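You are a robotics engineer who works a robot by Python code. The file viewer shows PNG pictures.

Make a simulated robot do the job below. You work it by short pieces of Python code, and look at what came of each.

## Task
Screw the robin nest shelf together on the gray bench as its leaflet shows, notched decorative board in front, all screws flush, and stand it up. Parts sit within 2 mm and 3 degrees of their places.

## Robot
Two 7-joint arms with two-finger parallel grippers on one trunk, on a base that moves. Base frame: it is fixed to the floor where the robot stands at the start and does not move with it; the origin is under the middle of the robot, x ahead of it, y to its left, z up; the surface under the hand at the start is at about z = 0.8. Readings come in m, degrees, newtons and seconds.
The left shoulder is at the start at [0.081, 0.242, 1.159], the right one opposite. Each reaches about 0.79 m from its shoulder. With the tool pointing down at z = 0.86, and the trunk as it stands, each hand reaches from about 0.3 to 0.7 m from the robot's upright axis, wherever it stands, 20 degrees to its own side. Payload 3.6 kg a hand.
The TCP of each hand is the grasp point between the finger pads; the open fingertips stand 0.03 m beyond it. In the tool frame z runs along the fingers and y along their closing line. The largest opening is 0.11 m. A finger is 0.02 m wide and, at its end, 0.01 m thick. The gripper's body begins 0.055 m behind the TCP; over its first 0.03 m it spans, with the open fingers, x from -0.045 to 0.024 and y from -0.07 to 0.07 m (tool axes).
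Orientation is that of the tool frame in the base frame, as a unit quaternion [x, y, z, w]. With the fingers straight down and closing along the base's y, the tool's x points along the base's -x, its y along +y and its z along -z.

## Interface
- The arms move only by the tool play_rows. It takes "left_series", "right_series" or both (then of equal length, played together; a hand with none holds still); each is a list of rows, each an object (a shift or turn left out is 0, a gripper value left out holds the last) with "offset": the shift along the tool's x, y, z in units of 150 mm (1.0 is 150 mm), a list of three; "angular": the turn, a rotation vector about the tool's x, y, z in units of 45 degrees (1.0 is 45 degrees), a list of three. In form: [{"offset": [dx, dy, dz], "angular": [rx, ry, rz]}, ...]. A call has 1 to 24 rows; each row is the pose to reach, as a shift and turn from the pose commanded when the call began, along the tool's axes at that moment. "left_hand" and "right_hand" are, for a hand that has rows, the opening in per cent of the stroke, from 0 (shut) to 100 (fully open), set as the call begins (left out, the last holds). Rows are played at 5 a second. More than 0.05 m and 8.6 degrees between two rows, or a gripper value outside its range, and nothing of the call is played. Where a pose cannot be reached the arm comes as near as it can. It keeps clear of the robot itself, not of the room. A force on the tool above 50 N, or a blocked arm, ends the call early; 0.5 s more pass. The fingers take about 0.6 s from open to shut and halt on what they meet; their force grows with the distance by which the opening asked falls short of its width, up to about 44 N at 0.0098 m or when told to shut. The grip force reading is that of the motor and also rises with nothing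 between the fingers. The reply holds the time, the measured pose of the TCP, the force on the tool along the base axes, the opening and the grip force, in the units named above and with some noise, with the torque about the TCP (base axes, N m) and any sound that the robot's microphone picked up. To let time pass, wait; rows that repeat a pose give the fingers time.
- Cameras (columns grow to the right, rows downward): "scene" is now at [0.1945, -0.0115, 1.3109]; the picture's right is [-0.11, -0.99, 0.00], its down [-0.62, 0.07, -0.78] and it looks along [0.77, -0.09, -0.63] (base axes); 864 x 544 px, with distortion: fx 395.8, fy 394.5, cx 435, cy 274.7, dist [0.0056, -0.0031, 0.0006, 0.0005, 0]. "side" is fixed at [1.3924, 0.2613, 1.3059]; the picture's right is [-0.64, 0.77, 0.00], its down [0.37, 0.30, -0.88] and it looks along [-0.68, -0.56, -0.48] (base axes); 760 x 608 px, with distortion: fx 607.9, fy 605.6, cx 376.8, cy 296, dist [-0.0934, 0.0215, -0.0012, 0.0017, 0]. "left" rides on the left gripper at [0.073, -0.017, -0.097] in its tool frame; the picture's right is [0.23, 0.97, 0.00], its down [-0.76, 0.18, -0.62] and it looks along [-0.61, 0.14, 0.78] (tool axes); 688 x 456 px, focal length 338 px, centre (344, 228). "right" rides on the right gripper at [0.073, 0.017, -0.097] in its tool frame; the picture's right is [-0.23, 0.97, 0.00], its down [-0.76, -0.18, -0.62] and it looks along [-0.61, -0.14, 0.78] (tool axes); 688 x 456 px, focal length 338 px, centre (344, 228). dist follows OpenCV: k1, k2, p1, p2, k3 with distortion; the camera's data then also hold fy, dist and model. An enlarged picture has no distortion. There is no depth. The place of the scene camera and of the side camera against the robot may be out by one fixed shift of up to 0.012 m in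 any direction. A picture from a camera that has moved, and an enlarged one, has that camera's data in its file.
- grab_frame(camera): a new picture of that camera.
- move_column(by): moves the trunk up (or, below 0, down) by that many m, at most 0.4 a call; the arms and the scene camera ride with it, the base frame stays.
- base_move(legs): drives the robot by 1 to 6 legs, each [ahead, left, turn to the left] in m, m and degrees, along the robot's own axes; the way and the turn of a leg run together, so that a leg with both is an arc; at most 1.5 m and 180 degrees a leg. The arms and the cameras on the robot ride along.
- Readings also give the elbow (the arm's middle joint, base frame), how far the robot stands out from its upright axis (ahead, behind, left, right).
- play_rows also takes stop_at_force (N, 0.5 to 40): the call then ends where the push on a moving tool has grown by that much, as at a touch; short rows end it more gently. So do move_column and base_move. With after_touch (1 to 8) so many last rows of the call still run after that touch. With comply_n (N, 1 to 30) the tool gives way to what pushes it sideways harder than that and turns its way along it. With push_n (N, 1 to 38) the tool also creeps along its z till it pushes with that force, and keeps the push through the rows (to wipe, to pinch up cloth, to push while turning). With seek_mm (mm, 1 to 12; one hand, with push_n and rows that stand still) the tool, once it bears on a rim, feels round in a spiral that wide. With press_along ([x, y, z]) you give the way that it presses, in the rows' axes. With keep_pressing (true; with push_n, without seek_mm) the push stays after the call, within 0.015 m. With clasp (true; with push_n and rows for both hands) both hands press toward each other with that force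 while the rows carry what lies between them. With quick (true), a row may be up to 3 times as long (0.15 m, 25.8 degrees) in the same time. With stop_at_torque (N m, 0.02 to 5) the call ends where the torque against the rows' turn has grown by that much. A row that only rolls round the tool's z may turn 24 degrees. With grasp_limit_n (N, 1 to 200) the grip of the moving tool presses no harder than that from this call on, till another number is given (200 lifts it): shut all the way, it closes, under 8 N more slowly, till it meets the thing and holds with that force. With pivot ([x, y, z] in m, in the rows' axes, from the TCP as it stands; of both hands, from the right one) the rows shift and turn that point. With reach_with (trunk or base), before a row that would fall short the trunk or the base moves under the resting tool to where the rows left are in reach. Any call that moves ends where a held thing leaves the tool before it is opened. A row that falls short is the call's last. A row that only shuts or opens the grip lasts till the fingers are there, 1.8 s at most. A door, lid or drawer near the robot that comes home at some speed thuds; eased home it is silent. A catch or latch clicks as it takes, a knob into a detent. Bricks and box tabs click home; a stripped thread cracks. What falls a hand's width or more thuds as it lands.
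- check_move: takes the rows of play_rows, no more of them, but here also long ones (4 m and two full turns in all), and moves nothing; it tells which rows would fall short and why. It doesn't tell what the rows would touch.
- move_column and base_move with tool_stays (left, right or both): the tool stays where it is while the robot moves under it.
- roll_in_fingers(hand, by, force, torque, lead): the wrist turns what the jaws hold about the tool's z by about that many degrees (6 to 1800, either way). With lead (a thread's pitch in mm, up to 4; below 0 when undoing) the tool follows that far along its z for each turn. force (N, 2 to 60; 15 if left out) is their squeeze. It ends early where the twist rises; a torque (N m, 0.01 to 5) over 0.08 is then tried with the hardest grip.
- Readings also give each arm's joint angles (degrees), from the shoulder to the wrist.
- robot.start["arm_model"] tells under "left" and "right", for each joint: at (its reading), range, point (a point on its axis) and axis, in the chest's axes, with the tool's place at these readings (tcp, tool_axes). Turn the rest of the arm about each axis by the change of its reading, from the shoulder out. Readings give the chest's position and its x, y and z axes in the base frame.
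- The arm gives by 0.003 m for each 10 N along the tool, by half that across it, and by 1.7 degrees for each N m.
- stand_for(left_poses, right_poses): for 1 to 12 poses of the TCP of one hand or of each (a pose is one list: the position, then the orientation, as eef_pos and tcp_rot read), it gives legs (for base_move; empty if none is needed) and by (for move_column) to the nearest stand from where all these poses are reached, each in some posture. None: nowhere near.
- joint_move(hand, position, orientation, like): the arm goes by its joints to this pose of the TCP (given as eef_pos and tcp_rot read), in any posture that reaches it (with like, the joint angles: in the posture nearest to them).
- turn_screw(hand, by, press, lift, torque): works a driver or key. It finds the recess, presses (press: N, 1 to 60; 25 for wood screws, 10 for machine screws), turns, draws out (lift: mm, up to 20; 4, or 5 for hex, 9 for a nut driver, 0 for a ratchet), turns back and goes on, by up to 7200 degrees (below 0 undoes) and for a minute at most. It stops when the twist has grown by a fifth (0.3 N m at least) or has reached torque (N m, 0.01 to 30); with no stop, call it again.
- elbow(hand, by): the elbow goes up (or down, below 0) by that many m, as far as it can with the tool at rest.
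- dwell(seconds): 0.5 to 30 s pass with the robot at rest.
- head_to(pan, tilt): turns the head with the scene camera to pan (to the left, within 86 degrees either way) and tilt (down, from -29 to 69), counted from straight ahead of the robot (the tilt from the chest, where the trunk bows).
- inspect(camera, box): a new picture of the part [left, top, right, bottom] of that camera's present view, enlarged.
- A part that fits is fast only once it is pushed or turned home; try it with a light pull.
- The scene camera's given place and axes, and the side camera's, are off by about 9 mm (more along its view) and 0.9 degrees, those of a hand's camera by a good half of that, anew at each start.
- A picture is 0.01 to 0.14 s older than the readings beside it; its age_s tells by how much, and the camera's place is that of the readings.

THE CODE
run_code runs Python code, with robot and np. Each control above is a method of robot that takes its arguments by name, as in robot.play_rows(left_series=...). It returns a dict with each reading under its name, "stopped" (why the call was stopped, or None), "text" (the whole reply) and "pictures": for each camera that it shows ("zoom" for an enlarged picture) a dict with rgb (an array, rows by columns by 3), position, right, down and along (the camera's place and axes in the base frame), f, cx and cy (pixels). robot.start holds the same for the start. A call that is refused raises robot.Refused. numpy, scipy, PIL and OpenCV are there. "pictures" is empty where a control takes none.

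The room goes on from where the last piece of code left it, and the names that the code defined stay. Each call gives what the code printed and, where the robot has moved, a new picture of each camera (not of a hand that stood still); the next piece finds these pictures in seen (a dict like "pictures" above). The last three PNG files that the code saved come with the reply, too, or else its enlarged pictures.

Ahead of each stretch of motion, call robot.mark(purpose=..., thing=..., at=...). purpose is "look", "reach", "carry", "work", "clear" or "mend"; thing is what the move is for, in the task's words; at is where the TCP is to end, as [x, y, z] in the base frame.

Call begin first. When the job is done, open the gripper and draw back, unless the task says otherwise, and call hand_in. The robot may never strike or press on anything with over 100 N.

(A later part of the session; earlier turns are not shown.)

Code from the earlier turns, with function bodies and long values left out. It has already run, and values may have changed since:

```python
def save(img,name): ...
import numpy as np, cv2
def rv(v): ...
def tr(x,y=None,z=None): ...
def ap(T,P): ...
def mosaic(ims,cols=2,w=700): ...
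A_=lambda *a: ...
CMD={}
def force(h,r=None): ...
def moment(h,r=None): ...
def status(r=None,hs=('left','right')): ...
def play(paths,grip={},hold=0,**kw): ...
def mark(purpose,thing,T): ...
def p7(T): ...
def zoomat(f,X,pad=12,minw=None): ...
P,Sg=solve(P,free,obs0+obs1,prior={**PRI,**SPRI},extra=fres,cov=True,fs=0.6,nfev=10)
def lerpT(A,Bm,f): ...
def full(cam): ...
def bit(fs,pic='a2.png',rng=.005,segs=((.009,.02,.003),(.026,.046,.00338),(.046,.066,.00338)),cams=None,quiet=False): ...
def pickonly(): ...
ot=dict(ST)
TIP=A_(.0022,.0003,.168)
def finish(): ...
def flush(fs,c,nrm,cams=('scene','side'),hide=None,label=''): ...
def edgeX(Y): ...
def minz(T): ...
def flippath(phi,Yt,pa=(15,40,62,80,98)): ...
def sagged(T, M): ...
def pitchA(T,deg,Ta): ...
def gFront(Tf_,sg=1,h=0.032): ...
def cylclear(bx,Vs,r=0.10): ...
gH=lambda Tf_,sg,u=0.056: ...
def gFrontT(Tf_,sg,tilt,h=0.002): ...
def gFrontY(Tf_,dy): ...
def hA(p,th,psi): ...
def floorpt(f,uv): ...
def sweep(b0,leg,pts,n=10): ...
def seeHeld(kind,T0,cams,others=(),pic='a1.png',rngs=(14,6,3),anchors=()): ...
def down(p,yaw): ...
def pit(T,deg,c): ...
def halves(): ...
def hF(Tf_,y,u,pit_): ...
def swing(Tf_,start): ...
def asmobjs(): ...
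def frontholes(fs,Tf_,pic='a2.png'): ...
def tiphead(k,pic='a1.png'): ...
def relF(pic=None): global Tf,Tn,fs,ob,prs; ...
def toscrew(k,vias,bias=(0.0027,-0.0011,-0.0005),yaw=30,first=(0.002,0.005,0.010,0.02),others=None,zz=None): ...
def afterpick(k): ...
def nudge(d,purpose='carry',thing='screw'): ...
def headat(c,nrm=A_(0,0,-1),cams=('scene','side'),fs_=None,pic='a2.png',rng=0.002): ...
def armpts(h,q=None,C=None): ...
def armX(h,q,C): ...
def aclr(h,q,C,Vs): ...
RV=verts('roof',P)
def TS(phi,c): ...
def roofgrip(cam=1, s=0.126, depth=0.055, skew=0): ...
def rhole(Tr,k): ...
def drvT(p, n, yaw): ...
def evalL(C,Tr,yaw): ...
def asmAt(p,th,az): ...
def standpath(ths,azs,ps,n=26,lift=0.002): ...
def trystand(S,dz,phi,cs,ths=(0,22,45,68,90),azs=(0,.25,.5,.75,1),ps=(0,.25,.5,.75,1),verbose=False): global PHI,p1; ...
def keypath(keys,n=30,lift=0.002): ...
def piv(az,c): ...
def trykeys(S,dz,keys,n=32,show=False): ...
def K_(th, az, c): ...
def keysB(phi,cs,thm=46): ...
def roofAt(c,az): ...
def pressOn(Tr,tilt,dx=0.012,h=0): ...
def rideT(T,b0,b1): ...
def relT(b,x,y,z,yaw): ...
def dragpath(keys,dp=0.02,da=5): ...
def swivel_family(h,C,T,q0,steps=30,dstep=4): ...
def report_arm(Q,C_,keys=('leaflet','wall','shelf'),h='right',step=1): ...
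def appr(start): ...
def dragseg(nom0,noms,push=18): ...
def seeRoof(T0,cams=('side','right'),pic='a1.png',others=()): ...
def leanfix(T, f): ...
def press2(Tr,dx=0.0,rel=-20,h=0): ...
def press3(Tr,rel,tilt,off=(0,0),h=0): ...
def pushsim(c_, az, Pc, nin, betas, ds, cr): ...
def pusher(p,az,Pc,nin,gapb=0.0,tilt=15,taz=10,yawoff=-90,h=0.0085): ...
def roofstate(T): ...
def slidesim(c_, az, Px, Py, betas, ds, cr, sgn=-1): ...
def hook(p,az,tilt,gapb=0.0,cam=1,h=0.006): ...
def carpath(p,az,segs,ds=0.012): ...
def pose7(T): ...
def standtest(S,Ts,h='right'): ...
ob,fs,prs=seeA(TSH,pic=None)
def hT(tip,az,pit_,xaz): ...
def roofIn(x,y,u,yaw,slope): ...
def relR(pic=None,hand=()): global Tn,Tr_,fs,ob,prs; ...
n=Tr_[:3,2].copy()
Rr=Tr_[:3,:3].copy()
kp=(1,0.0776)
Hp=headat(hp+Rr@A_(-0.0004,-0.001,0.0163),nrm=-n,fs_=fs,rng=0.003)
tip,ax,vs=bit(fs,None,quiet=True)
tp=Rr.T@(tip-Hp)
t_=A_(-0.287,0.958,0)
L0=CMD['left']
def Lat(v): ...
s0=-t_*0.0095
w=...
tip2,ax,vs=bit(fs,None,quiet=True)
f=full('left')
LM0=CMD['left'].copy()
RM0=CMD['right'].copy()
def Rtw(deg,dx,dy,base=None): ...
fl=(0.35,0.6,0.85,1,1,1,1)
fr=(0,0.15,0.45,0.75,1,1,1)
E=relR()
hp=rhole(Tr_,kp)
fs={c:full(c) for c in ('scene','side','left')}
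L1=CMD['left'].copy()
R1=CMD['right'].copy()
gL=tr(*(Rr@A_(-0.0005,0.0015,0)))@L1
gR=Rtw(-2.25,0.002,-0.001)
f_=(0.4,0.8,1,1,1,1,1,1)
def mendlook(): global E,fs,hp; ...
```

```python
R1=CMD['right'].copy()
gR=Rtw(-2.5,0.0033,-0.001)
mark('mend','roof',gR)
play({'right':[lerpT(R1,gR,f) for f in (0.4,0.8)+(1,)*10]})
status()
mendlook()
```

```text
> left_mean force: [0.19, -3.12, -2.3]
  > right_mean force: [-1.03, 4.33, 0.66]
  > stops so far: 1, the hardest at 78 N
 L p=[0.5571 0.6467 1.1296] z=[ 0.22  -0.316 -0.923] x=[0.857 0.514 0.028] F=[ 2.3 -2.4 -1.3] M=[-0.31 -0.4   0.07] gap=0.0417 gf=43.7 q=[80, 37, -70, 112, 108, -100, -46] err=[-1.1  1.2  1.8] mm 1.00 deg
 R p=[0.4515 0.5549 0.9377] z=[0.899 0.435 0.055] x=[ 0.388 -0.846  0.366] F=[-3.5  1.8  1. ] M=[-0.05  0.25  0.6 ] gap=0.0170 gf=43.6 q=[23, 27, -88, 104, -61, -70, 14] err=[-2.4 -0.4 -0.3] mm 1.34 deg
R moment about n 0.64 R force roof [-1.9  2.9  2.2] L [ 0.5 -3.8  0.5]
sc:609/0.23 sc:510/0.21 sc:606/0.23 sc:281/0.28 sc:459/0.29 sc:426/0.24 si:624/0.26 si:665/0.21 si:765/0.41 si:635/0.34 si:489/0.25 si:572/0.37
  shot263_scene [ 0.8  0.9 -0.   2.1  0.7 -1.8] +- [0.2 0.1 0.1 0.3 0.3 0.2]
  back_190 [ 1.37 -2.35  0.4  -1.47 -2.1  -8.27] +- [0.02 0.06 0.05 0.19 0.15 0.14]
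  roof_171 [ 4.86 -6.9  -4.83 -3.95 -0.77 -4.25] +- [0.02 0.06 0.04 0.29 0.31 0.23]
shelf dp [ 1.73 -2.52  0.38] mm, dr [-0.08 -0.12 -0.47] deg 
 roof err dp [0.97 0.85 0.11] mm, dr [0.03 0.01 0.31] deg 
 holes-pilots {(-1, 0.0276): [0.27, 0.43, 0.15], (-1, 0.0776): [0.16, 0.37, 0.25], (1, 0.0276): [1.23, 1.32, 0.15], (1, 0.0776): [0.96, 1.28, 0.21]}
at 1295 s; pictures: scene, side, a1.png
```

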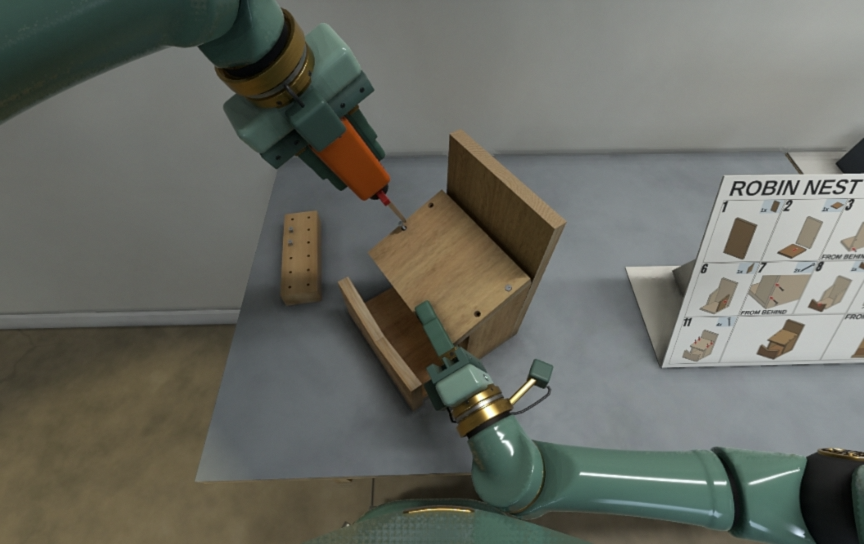

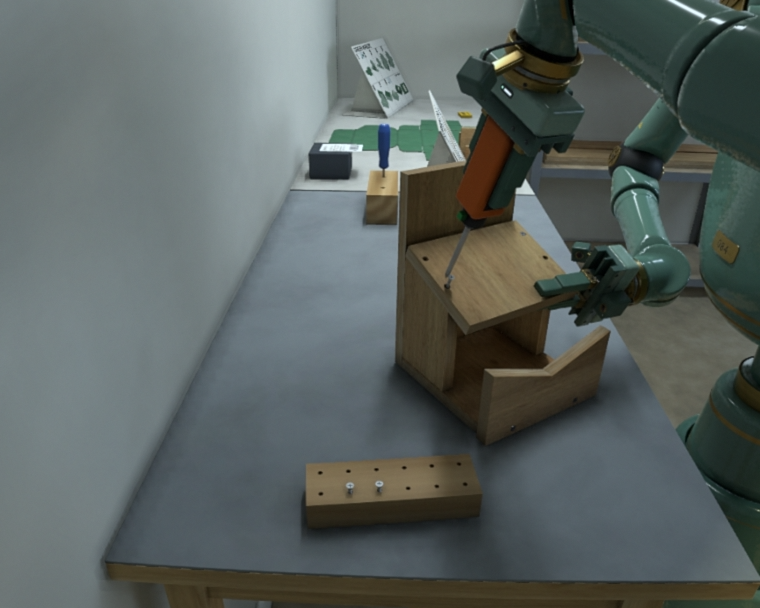

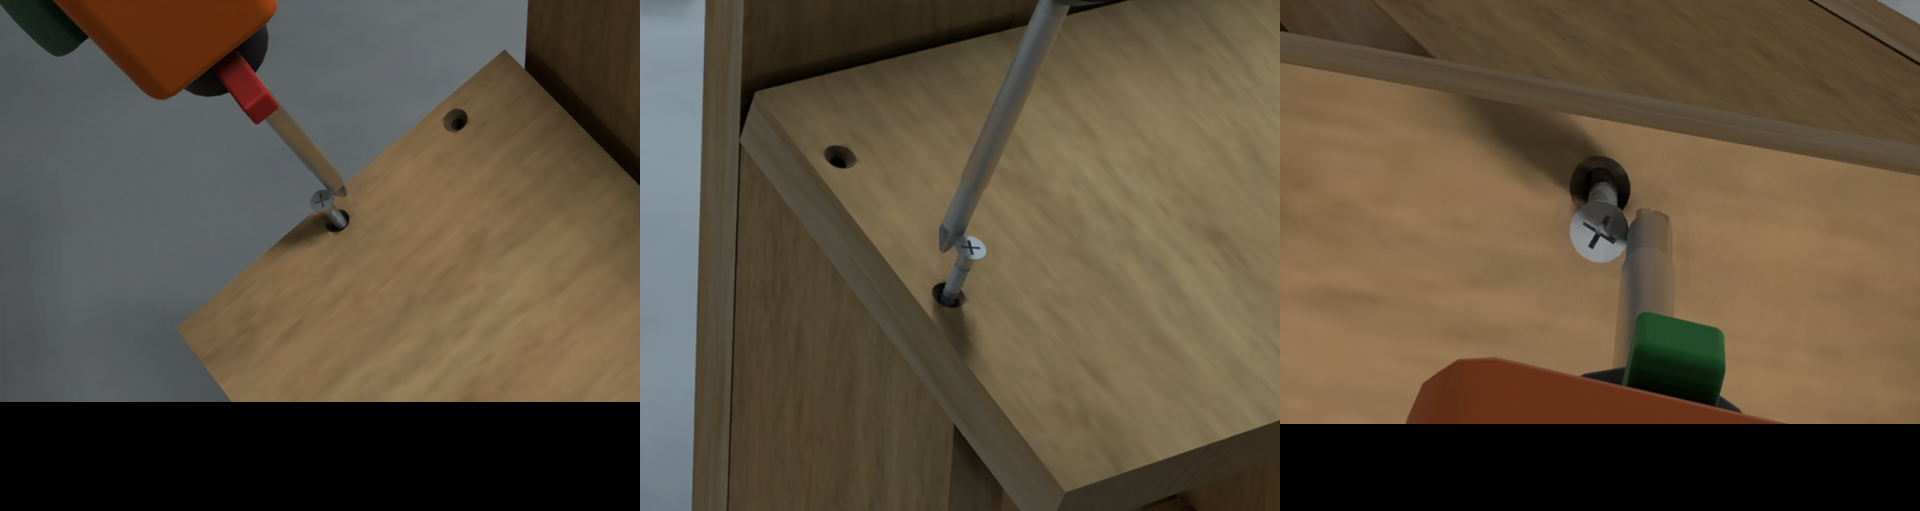

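```python
R1=CMD['right'].copy(); L1=CMD['left'].copy()
gR=Rtw(-2.9,0.0052,-0.0012)
gL=tr(*(Rr@A_(-0.0006,0.0008,0)))@L1
mark('mend','roof',gR)
f_=(0.4,0.8)+(1,)*12
play({'left':[lerpT(L1,gL,f) for f in f_],'right':[lerpT(R1,gR,f) for f in f_]})
status()
mendlook()
```

```text
> left_mean force: [1.01, -3.74, -1.66]
  > right_mean force: [-3.71, 4.98, 1.73]
  > stops so far: 1, the hardest at 78 N
 L p=[0.5571 0.6455 1.1289] z=[ 0.227 -0.315 -0.922] x=[0.854 0.519 0.034] F=[ 4.2 -1.5 -1.7] M=[-0.28 -0.56  0.09] gap=0.0417 gf=43.6 q=[80, 37, -70, 112, 108, -100, -46] err=[-0.2 -0.3  1.4] mm 1.37 deg
 R p=[0.4533 0.5559 0.9372] z=[0.905 0.422 0.06 ] x=[ 0.374 -0.854  0.362] F=[-4.6 -0.   1.6] M=[-0.16  0.2   0.38] gap=0.0170 gf=43.9 q=[23, 26, -88, 103, -61, -70, 14] err=[-2.3 -0.3 -0.9] mm 0.85 deg
R moment about n 0.45 R force roof [-3.8  1.8  2.4] L [ 2.6 -3.9  0.1]
sc:613/0.24 sc:505/0.22 sc:612/0.23 sc:286/0.26 sc:450/0.28 sc:426/0.27 si:623/0.27 si:657/0.19 si:752/0.35 si:628/0.35 si:478/0.21 si:568/0.33
  shot265_scene [ 1.7  0.6  0.1  1.5 -0.6 -1.1] +- [0.2 0.1 0.1 0.3 0.3 0.2]
  back_191 [  1.27  -2.2    0.03  -0.13  -1.55 -13.58] +- [0.02 0.06 0.05 0.18 0.15 0.14]
  roof_171 [  5.33  -6.64  -4.89  -3.78  -1.91 -12.87] +- [0.02 0.06 0.04 0.29 0.31 0.23]
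shelf dp [ 1.59 -2.15  0.02] mm, dr [-0.01 -0.09 -0.78] deg 
 roof err dp [0.85 0.57 0.36] mm, dr [-0.08  0.04  0.11] deg 
 holes-pilots {(-1, 0.0276): [0.24, 0.43, 0.39], (-1, 0.0776): [0.29, 0.37, 0.39], (1, 0.0276): [1.2, 0.76, 0.3], (1, 0.0776): [1.1, 0.71, 0.27]}
at 1298 s; pictures: scene, side, a1.png
```

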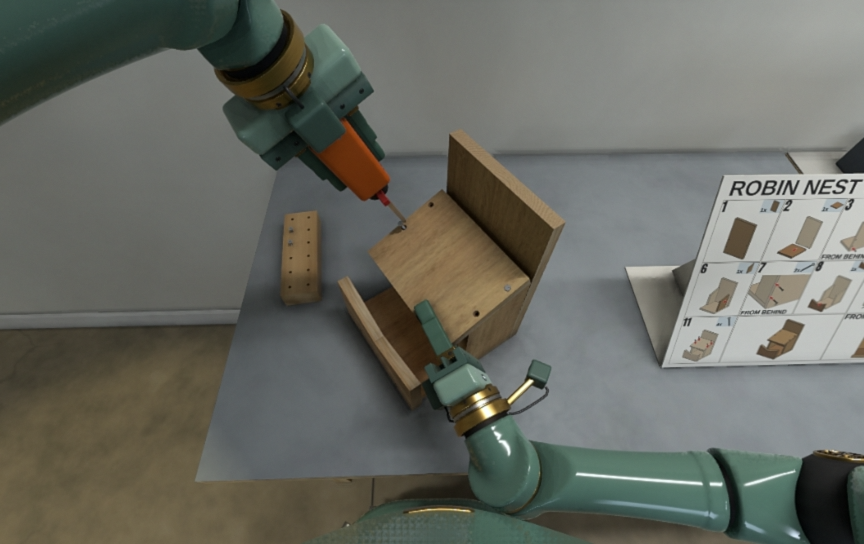

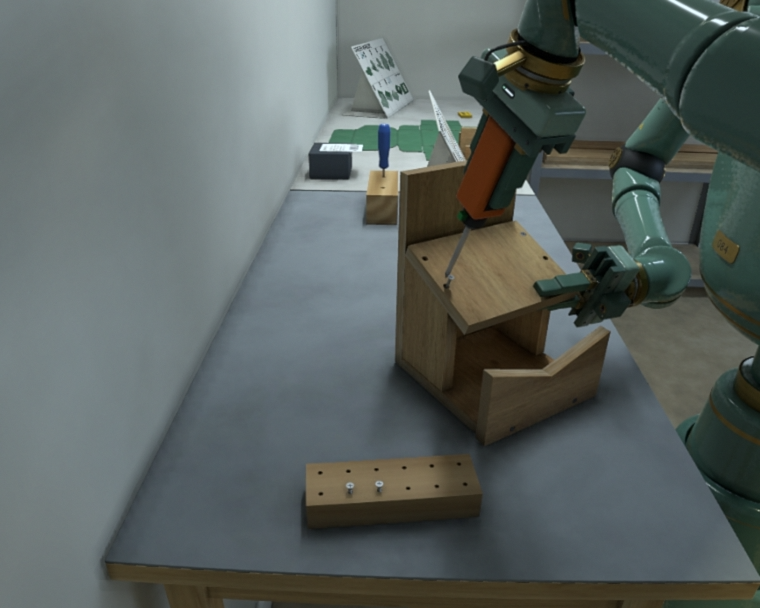

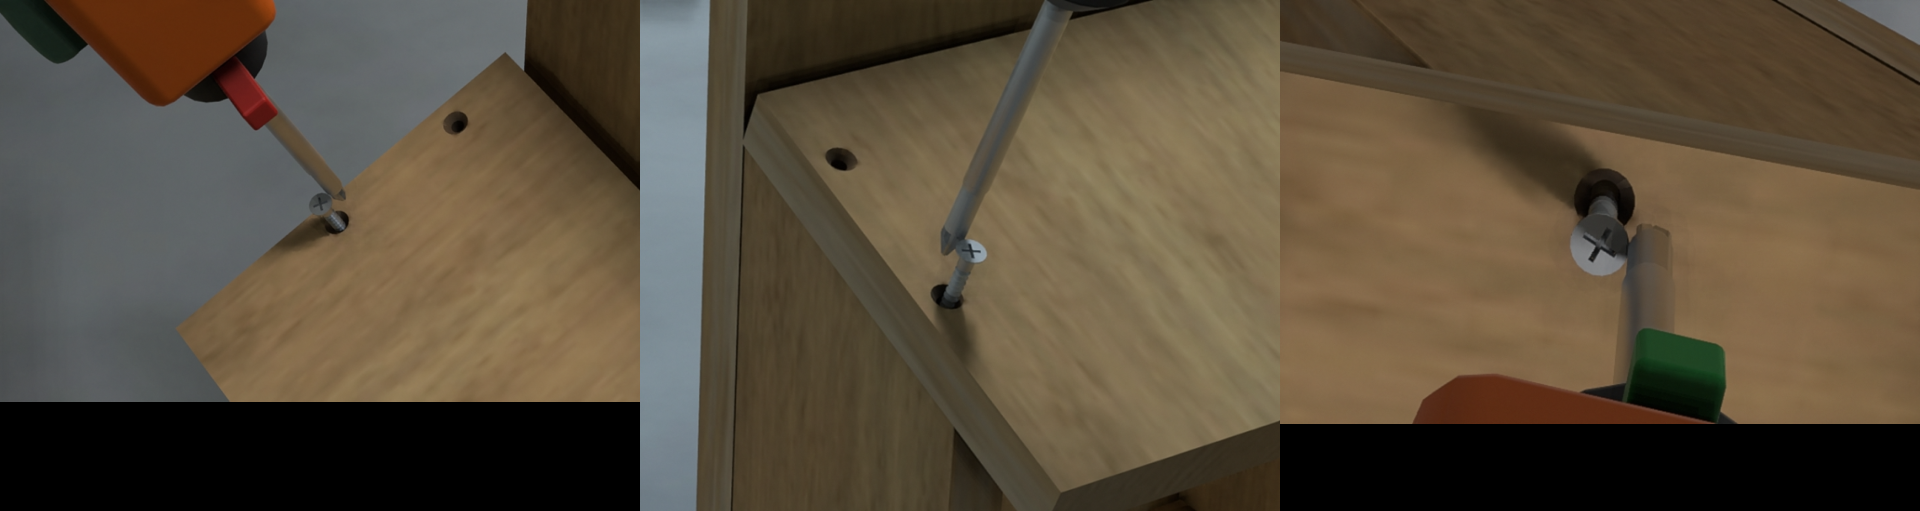

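```python
Rr=Tr_[:3,:3].copy(); n=Rr[:,2].copy()
pinest=hp+Rr@A_(-0.001,-0.0003,0.016)
off=Rr.T@(tip2-ap(LM0,TIP))        # real tip minus commanded tip when unloaded
def Lpin(v):
    T=LM0.copy(); T[:3,3]+=pinest+Rr@(np.array(v)-off)-ap(LM0,TIP); return T
L1=CMD['left'].copy(); R1=CMD['right'].copy()
print('now (unloaded tip)',((Rr.T@(ap(L1,TIP)-pinest)+off)*1e3).round(1))
w=[Lpin(A_(0.002,-0.005,-0.008)),Lpin(A_(0.003,-0.0085,-0.007)),Lpin(A_(0.003,-0.009,-0.001)),Lpin(A_(0.002,-0.007,0.005)),Lpin(A_(0.0005,-0.002,0.0055)),Lpin(A_(0,-0.0003,0.005)),Lpin(A_(0,0,0.005))]
gR=Rtw(-2.5,0.0032,-0.0007)
mark('reach','screw',w[-1])
play({'left':w,'right':[lerpT(R1,gR,f) for f in (0.6,1,1,1,1,1,1)]})
status()
E=relR()
hp=rhole(Tr_,kp)
fs={c:full(c) for c in ('scene','side')}
Hp=headat(hp+Rr@A_(-0.001,-0.0003,0.016),nrm=-n,fs_=fs,rng=0.003)
tip,ax,vs=bit(fs,None,quiet=True)
print('pin-hole',(Rr.T@(Hp-hp)*1e3).round(2),'tip-pin',(Rr.T@(tip-Hp)*1e3).round(2))
f=full('left')
save(mosaic([zoomat(fs[c],np.array([hp,hp+n*0.025]),6)['rgb'] for c in fs]+[zoomat(f,np.array([hp,hp+n*0.025]),6)['rgb']],3,640),'a1.png')
```

```text
now (unloaded tip) [-1.  -0.  -7.7]
  > stops so far: 1, the hardest at 78 N
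 L p=[0.5544 0.6501 1.1392] z=[ 0.207 -0.305 -0.93 ] x=[0.857 0.514 0.022] F=[ 0.6 -1.  -2.9] M=[-0.02 -0.01  0.01] gap=0.0417 gf=43.9 q=[82, 38, -70, 112, 111, -102, -46] err=[-1.1 -0.2 -0.1] mm 0.41 deg
 R p=[0.4537 0.556  0.9373] z=[0.905 0.42  0.061] x=[ 0.372 -0.854  0.363] F=[-2.9 -0.3 -0.2] M=[-0.1   0.36  0.16] gap=0.0170 gf=44.2 q=[23, 26, -87, 103, -61, -70, 14] err=[-0.   0.6 -0.6] mm 0.33 deg
sc:612/0.23 sc:508/0.21 sc:611/0.24 sc:286/0.24 sc:456/0.31 sc:429/0.28 si:621/0.26 si:656/0.19 si:757/0.35 si:632/0.34 si:480/0.24 si:565/0.34
  shot267_scene [ 1.7  0.7  0.1  1.6 -0.5 -0.9] +- [0.2 0.1 0.1 0.3 0.3 0.2]
  back_192 [  1.37  -2.14  -0.     0.4   -1.23 -15.04] +- [0.02 0.06 0.05 0.18 0.15 0.14]
  roof_171 [  5.57  -6.59  -4.78  -3.07  -1.82 -15.14] +- [0.02 0.06 0.04 0.29 0.31 0.23]
shelf dp [ 1.65 -2.01 -0.01] mm, dr [ 0.02 -0.07 -0.86] deg 
 roof err dp [0.79 0.46 0.42] mm, dr [-0.08  0.04  0.06] deg 
 holes-pilots {(-1, 0.0276): [0.21, 0.4, 0.45], (-1, 0.0776): [0.31, 0.34, 0.45], (1, 0.0276): [1.17, 0.59, 0.36], (1, 0.0776): [1.11, 0.54, 0.33]}
head ['sc 1.9', 'si 2.7'] [ 0.02 -0.02  0.03  0.    0.02] [-0.15 -0.04 -0.1 ]
  tip [0.5889 0.5999 0.9826] vs cmd [-3.51  0.17 -0.74] axis [ 0.215 -0.306 -0.928]
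pin-hole [-1.15 -0.22 15.93] tip-pin [-1.11 -1.32  4.72]
at 1300 s; pictures: scene, left, side, a2.png, a1.png
```

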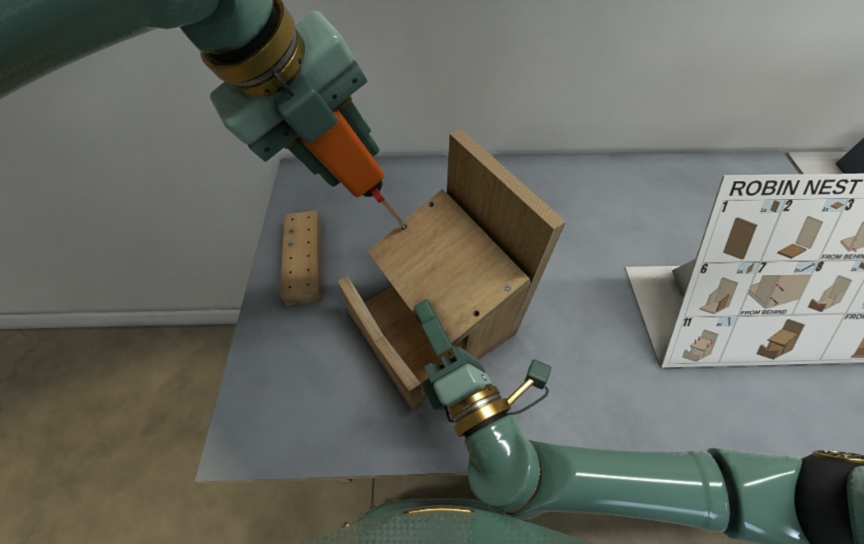

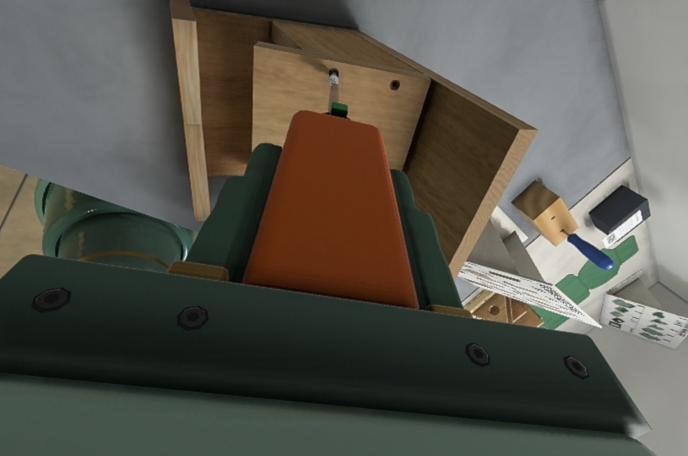

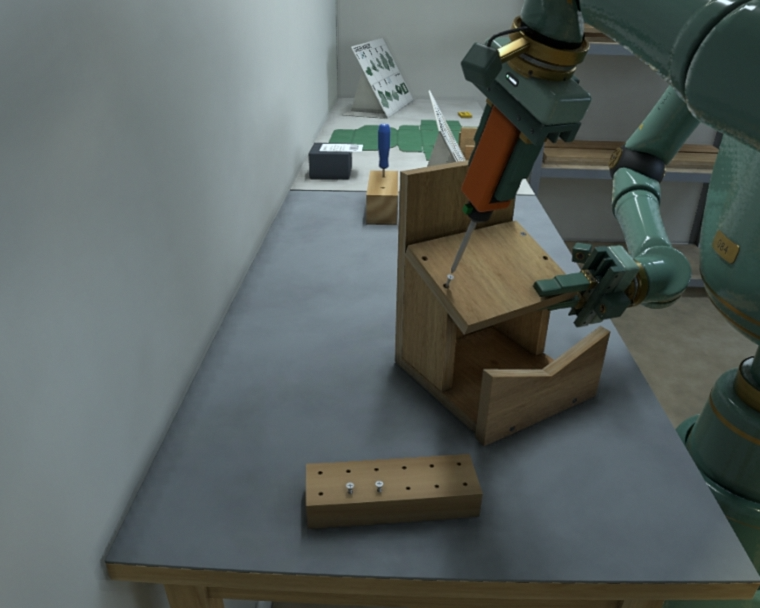

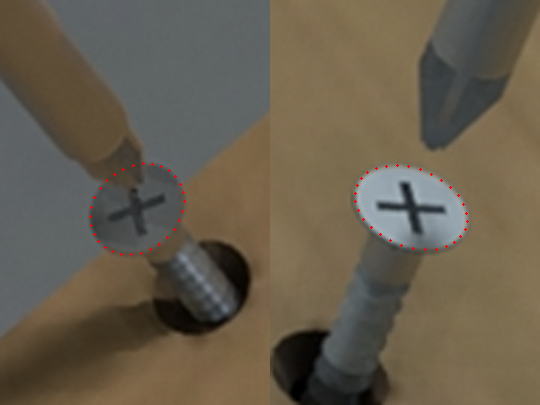

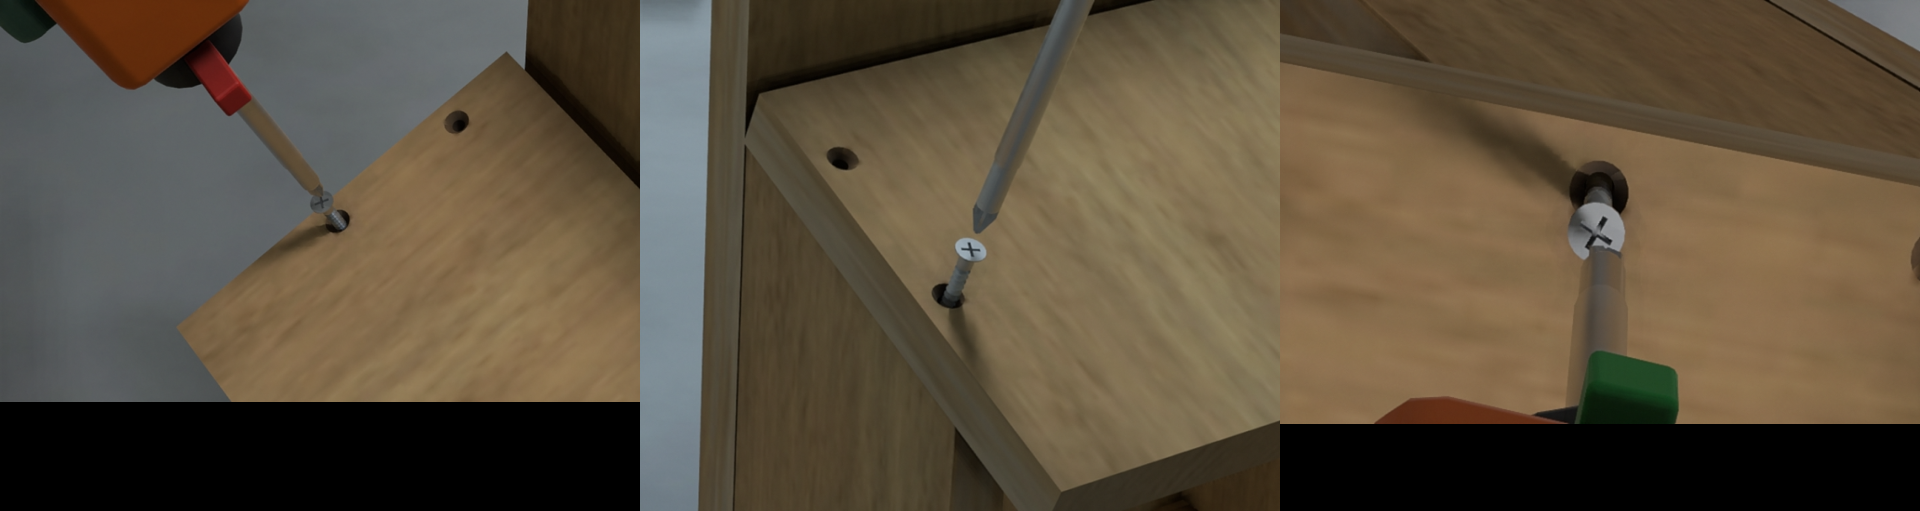

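```python
nudge(Rr@A_(0.0009,0.0011,0.0),'reach')
fs={c:full(c) for c in ('scene','side')}
Hp=headat(Hp,nrm=-n,fs_=fs,rng=0.002)
tip,ax,vs=bit(fs,None,quiet=True)
print('tip-pin',(Rr.T@(tip-Hp)*1e3).round(2))
```

```text
> stops so far: 1, the hardest at 78 N
head ['sc 1.8', 'si 2.6'] [ 0.29 -0.13  0.29  0.16 -0.17] [-0.05  1.07  0.23]
  tip [0.5899 0.6024 0.9819] vs cmd [-2.67  1.39 -1.05] axis [ 0.215 -0.305 -0.928]
tip-pin [ 0.62 -0.36  4.09]
at 1301 s; pictures: scene, side, a2.png
```

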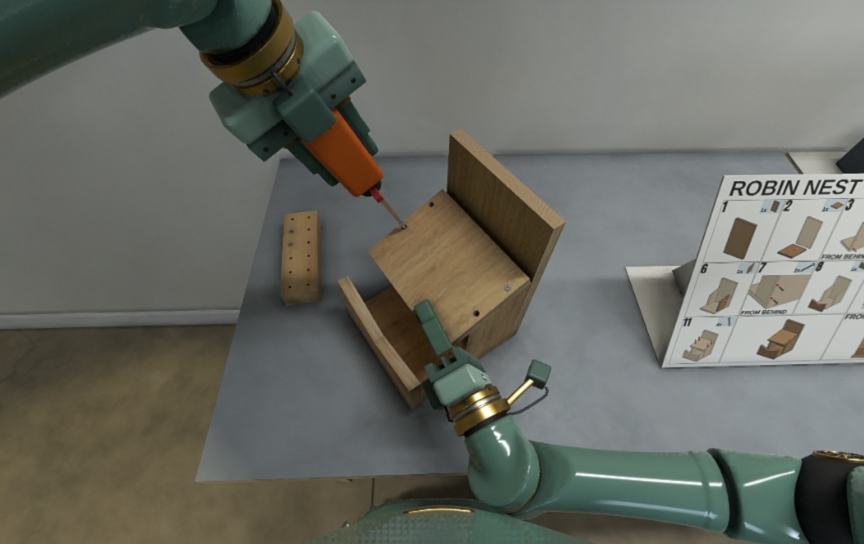

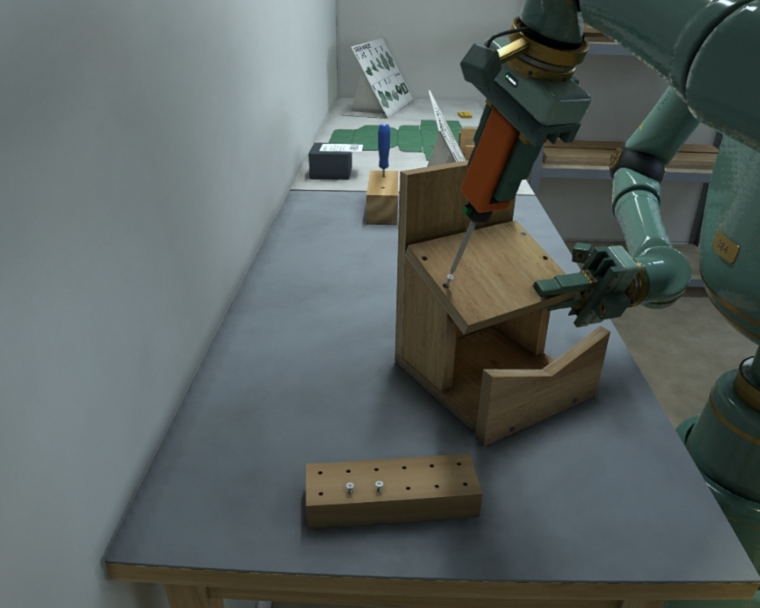

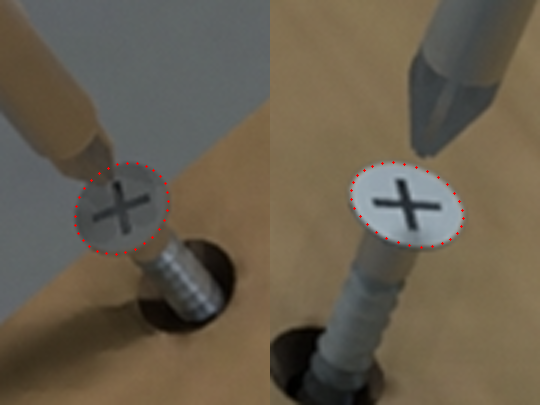

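```python
finish()
E=relR()
fs={c:full(c) for c in ('scene','side')}
ims=flush(fs,rhole(Tr_,kp),-n,label='far front')+flush(fs,rhole(Tr_,(-1,0.0276)),-n,label='near rear')
save(np.hstack(ims),'a1.png')
```

```text
STOPPED: the driver has come to a stand: the screw is home, or wants a harder push
  > stops so far: 1, the hardest at 78 N
  > turned: 0.0
took 26.90000000000009 turned 0.6902847804033847
 L p=[0.5623 0.6435 1.1194] z=[ 0.202 -0.31  -0.929] x=[0.851 0.524 0.01 ] F=[ 0.4 -0.6 -2.9] M=[-0.02 -0.1   0.02] gap=0.0417 gf=43.6 q=[80, 36, -71, 110, 108, -100, -46] err=[  6.7  -8.1 -19.5] mm 1.36 deg
 R p=[0.453  0.5558 0.9383] z=[0.911 0.408 0.063] x=[ 0.359 -0.859  0.364] F=[-0.2  0.6  1.9] M=[-0.04  0.17 -0.23] gap=0.0170 gf=44.3 q=[23, 26, -87, 103, -61, -71, 13] err=[-0.7  0.5  0.4] mm 0.49 deg
sc:618/0.26 sc:507/0.20 sc:608/0.25 sc:286/0.31 sc:461/0.37 sc:433/0.32 si:611/0.36 si:660/0.29 si:752/0.44 si:629/0.46 si:470/0.30 si:546/0.42
  shot270_scene [ 1.3  0.3 -0.1  1.4 -0.2  0.5] +- [0.2 0.2 0.1 0.3 0.3 0.2]
  back_193 [  1.44  -3.49   0.03   0.88  -0.85 -26.93] +- [0.02 0.06 0.05 0.18 0.15 0.16]
  roof_171 [  6.01  -7.46  -4.83  -3.95  -1.68 -24.15] +- [0.02 0.07 0.04 0.29 0.31 0.23]
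shelf dp [ 1.76 -3.23  0.04] mm, dr [ 0.05 -0.05 -1.54] deg 
 roof err dp [0.64 0.71 0.46] mm, dr [-0.15  0.    0.23] deg 
 holes-pilots {(-1, 0.0276): [-0.02, 0.41, 0.41], (-1, 0.0776): [-0.07, 0.34, 0.35], (1, 0.0276): [0.93, 1.07, 0.42], (1, 0.0776): [0.73, 1.02, 0.32]}
far front ['sc 1.4', 'si 2.0'] [ 0.07 -0.04  0.07  0.03] off [ 0.   -0.64 -0.04] proud -0.23
near rear ['sc 1.7', 'si 1.4'] [ 0.04 -0.04  0.06  0.02] off [ 0.18 -0.18  0.13] proud 0.03
at 1328 s; pictures: scene, left, side, a1.png
```

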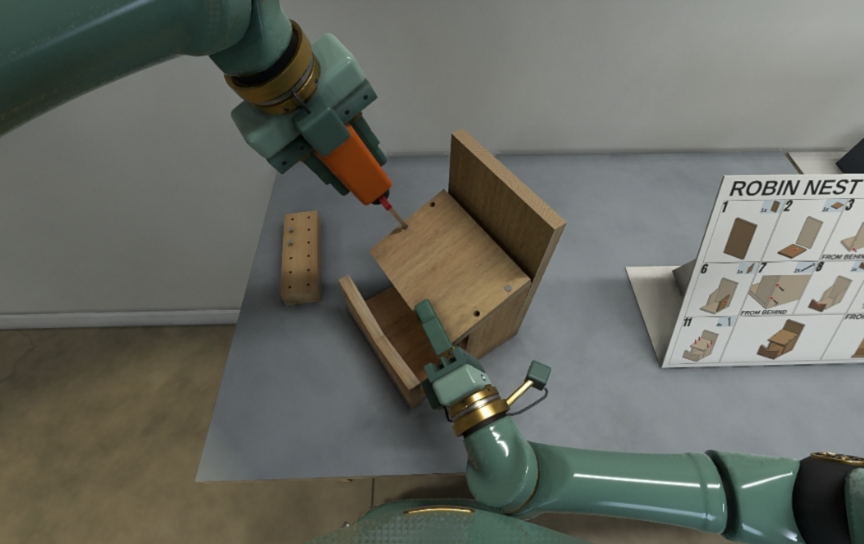

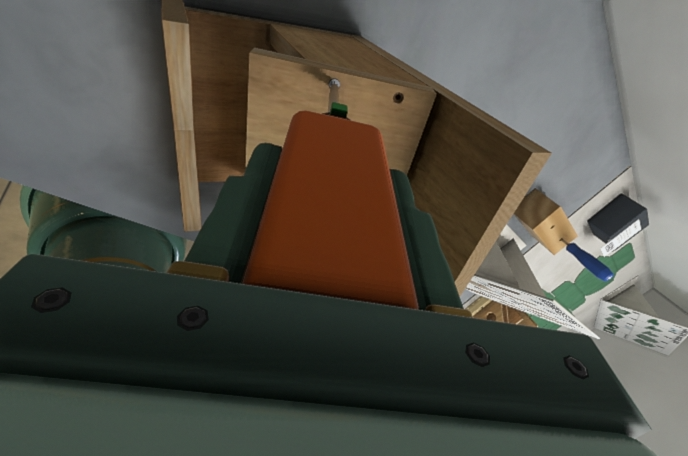

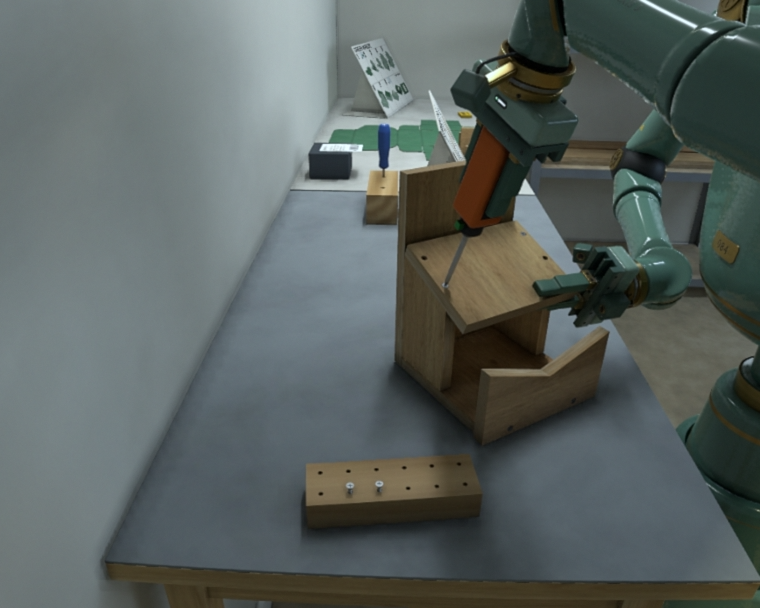

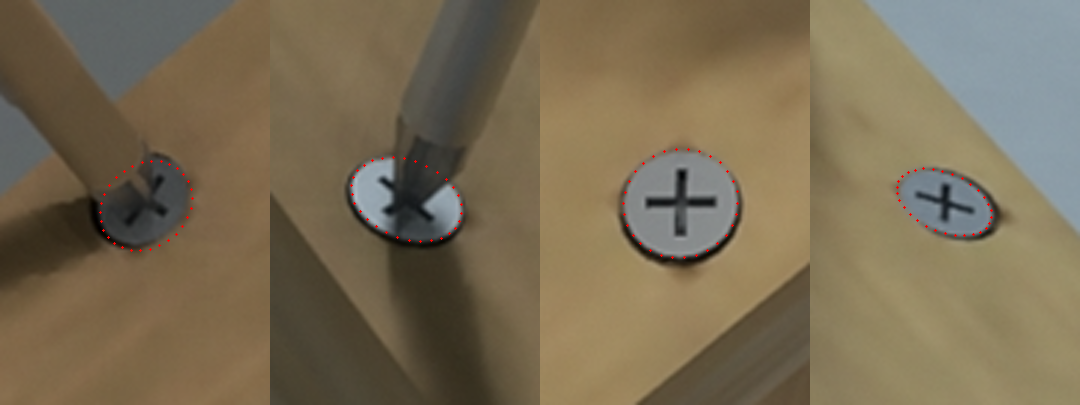

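```python
k=(3,1)
TSH=ob['T'](P).copy()
ot['roof']=[ap(Tr_,RV)]
oth={k_:ot[k_] for k_ in ['shelf','roof','R','wall','blk']}
pl=toscrew(k,[(0.61,0.71,0.995),(0.652,0.785,0.925)],bias=(0.0004,0.0015,0.0),yaw=30,others=oth)
print([ap(T,TIP).round(3).tolist() for T in pl])
mark('reach','screw',pl[-1])
play({'left':pl})
status()
tip,ax,H=tiphead(k)
```

```text
clear  10 {'shelf': '77@0', 'roof': '61@0', 'R': '155@0', 'wall': '179@9', 'blk': '3@9'}
L err 0.000 end [77, 32, -74, 67, 110, -110, -82] min [77, 32, -76, 67, 108, -119, -82] max [90, 42, -70, 111, 127, -100, -46] elbow [0.41 0.94 1.21] wrist [0.67 0.81 1.2 ]
[[0.598, 0.593, 0.965], [0.597, 0.594, 0.968], [0.596, 0.595, 0.973], [0.594, 0.599, 0.982], [0.588, 0.623, 1.003], [0.597, 0.667, 0.999], [0.61, 0.71, 0.995], [0.628, 0.743, 0.976], [0.644, 0.767, 0.948], [0.655, 0.79, 0.917], [0.665, 0.806, 0.884], [0.666, 0.807, 0.863], [0.666, 0.807, 0.851], [0.666, 0.807, 0.847], [0.666, 0.807, 0.846]]
  > stops so far: 1, the hardest at 78 N
 L p=[0.6639 0.8097 1.014 ] z=[-0.013 -0.006 -1.   ] x=[ 0.863  0.505 -0.015] F=[ 0.2  0.3 -2.6] M=[-0.01 -0.01  0.02] gap=0.0417 gf=43.5 q=[76, 33, -74, 68, 110, -111, -81] err=[-2.   1.9  0.3] mm 0.37 deg
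 R p=[0.453  0.5558 0.9383] z=[0.911 0.409 0.062] x=[ 0.361 -0.858  0.365] F=[0.3 0.2 3.2] M=[-0.02  0.19 -0.21] gap=0.0170 gf=44.2 q=[23, 26, -87, 103, -61, -71, 13] err=[-0.7  0.4  0.4] mm 0.45 deg
  tip [0.6622 0.811  0.846 ] vs cmd [-3.75  3.53  0.27] axis [-0.     0.004 -1.   ]
['sc 1.8', 'si 2.9', 'le 4.9'] [ 0.29 -0.13  0.36  0.36 -0.3   0.2  -0.37] tip-head [-3.32  3.98  5.03]
at 1331 s; pictures: scene, left, side
```

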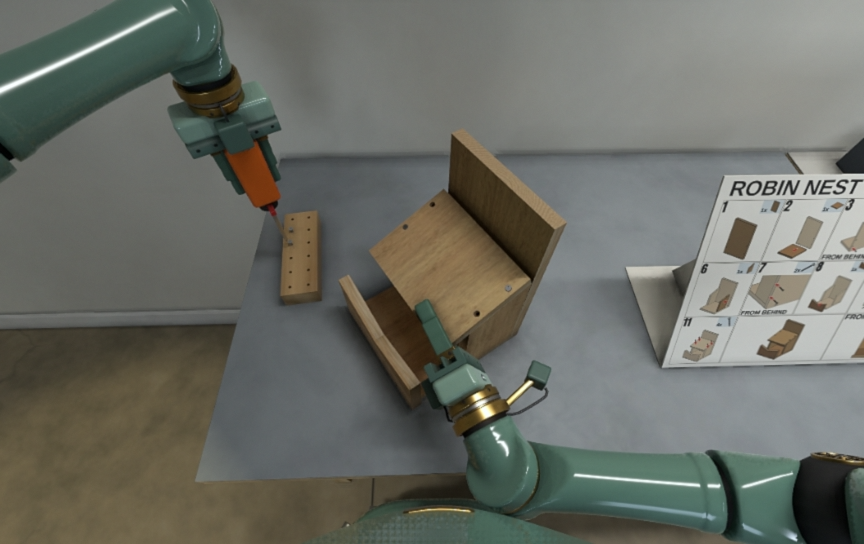

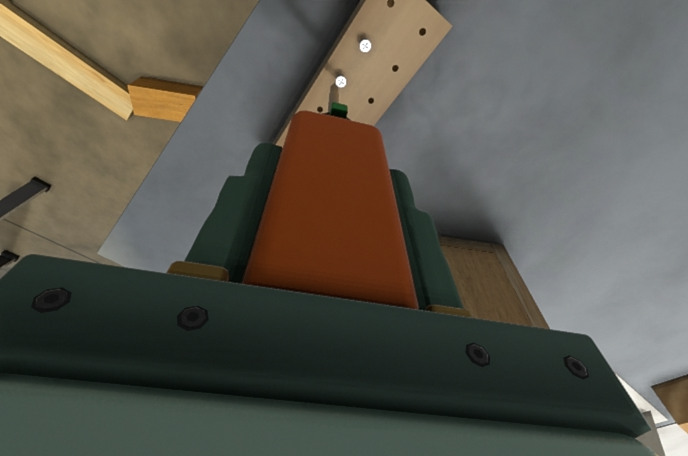

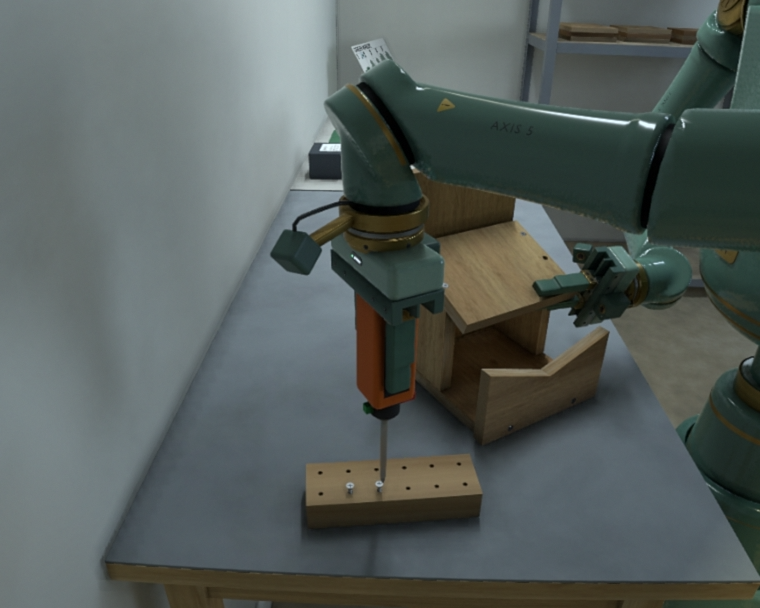

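```python
nudge((0.003,-0.0036,0.0003),'reach')
tip,ax,H=tiphead(k)
```

```text
> stops so far: 1, the hardest at 78 N
  tip [0.6646 0.8078 0.8457] vs cmd [-4.38  3.95 -0.32] axis [-0.     0.004 -1.   ]
['sc 1.8', 'si 3.2', 'le 3.1'] [ 0.33 -0.15  0.35  0.37 -0.21  0.15 -0.36] tip-head [-0.94  0.87  4.76]
at 1332 s; pictures: scene, left, side
```

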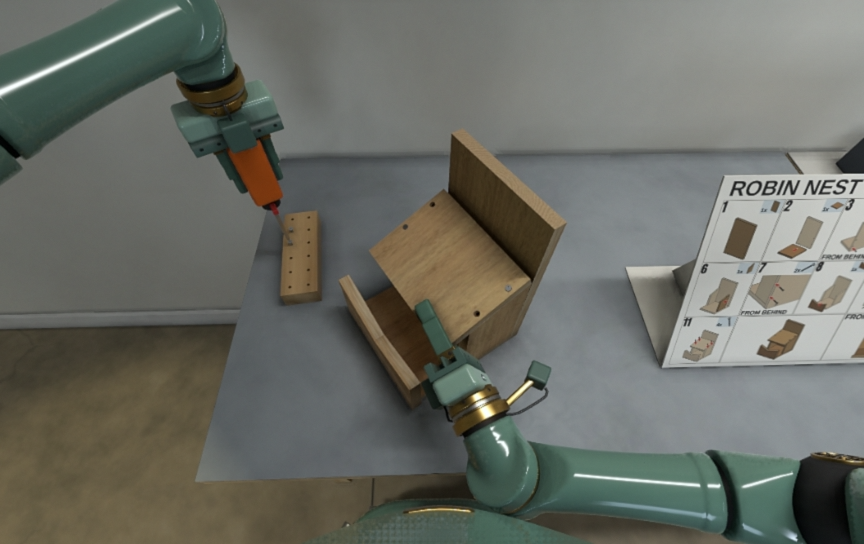

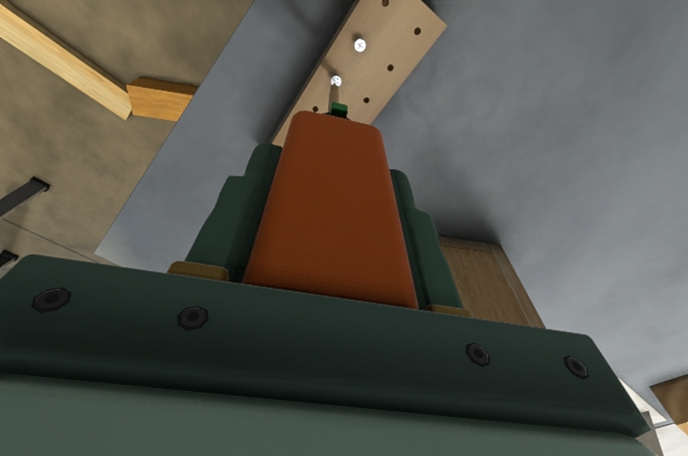

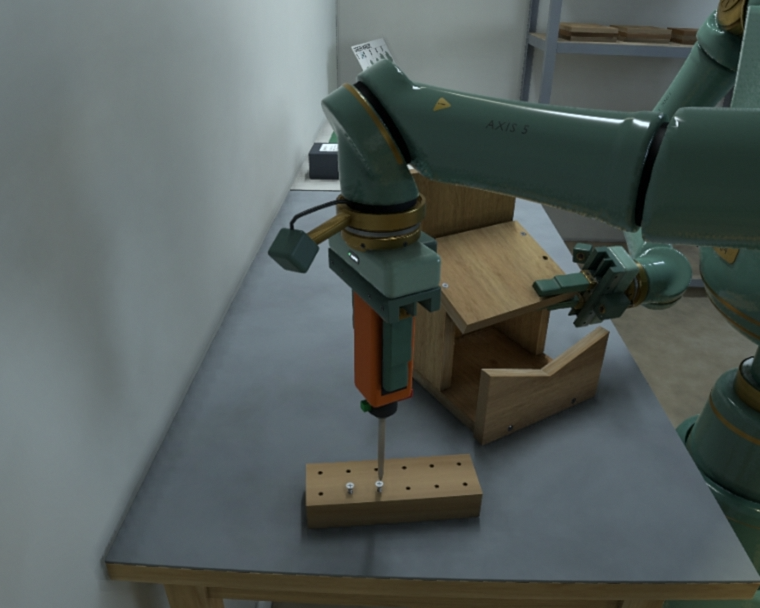

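```python
nudge((0.0008,-0.0007,0.0004),'reach')
tip,ax,H=tiphead(k)
if np.linalg.norm((tip-H)[:2])<0.0012:
    pickonly()
    status(hs=['right'])
    pt,tip,ax=afterpick(k)
```

```text
> stops so far: 1, the hardest at 78 N
  tip [0.6659 0.806  0.8471] vs cmd [-3.88  2.77  0.68] axis [ 0.     0.003 -1.   ]
['sc 1.8', 'si 3.1', 'le 3.3'] [-0.23  0.18  0.01  0.01 -0.65  0.26 -0.31] tip-head [ 0.01 -0.4   6.26]
  > left_mean force: [0.01, -0.16, -3.27]
  > right_mean force: [-0.84, 0.54, 3.31]
  > stops so far: 1, the hardest at 78 N
  > turned: 0.0
took 25.0 s, turned -0.1
 L p=[0.6672 0.805  1.0275] z=[-0.013 -0.001 -1.   ] x=[ 0.864  0.504 -0.011] F=[ 0.6 -0.1 -2.6] M=[0.   0.   0.01] gap=0.0417 gf=43.7 q=[78, 32, -73, 68, 112, -113, -80] err=[0. 0. 0.] mm 0.00 deg
 R p=[0.4528 0.5555 0.9382] z=[0.91  0.41  0.062] x=[ 0.362 -0.858  0.364] F=[-0.7  0.6  3.4] M=[-0.04  0.24 -0.08] gap=0.0170 gf=44.2 q=[23, 26, -87, 103, -61, -71, 14] err=[-0.9  0.1  0.3] mm 0.35 deg
  tip [0.6667 0.8076 0.8595] vs cmd [-0.36  1.83  0.  ] axis [ 0.003  0.01  -1.   ]
  screw ['scene -1.06 q1.4', 'side -0.10 q2.7', 'left 1.60 q1.5']
[0.6666 0.8078 0.8241] [0.6667 0.8076 0.8595] [-0.0033  0.0058 -1.    ] [0.6658 0.8063 0.8411]
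at 1357 s; pictures: scene, left, side, a1.png
```

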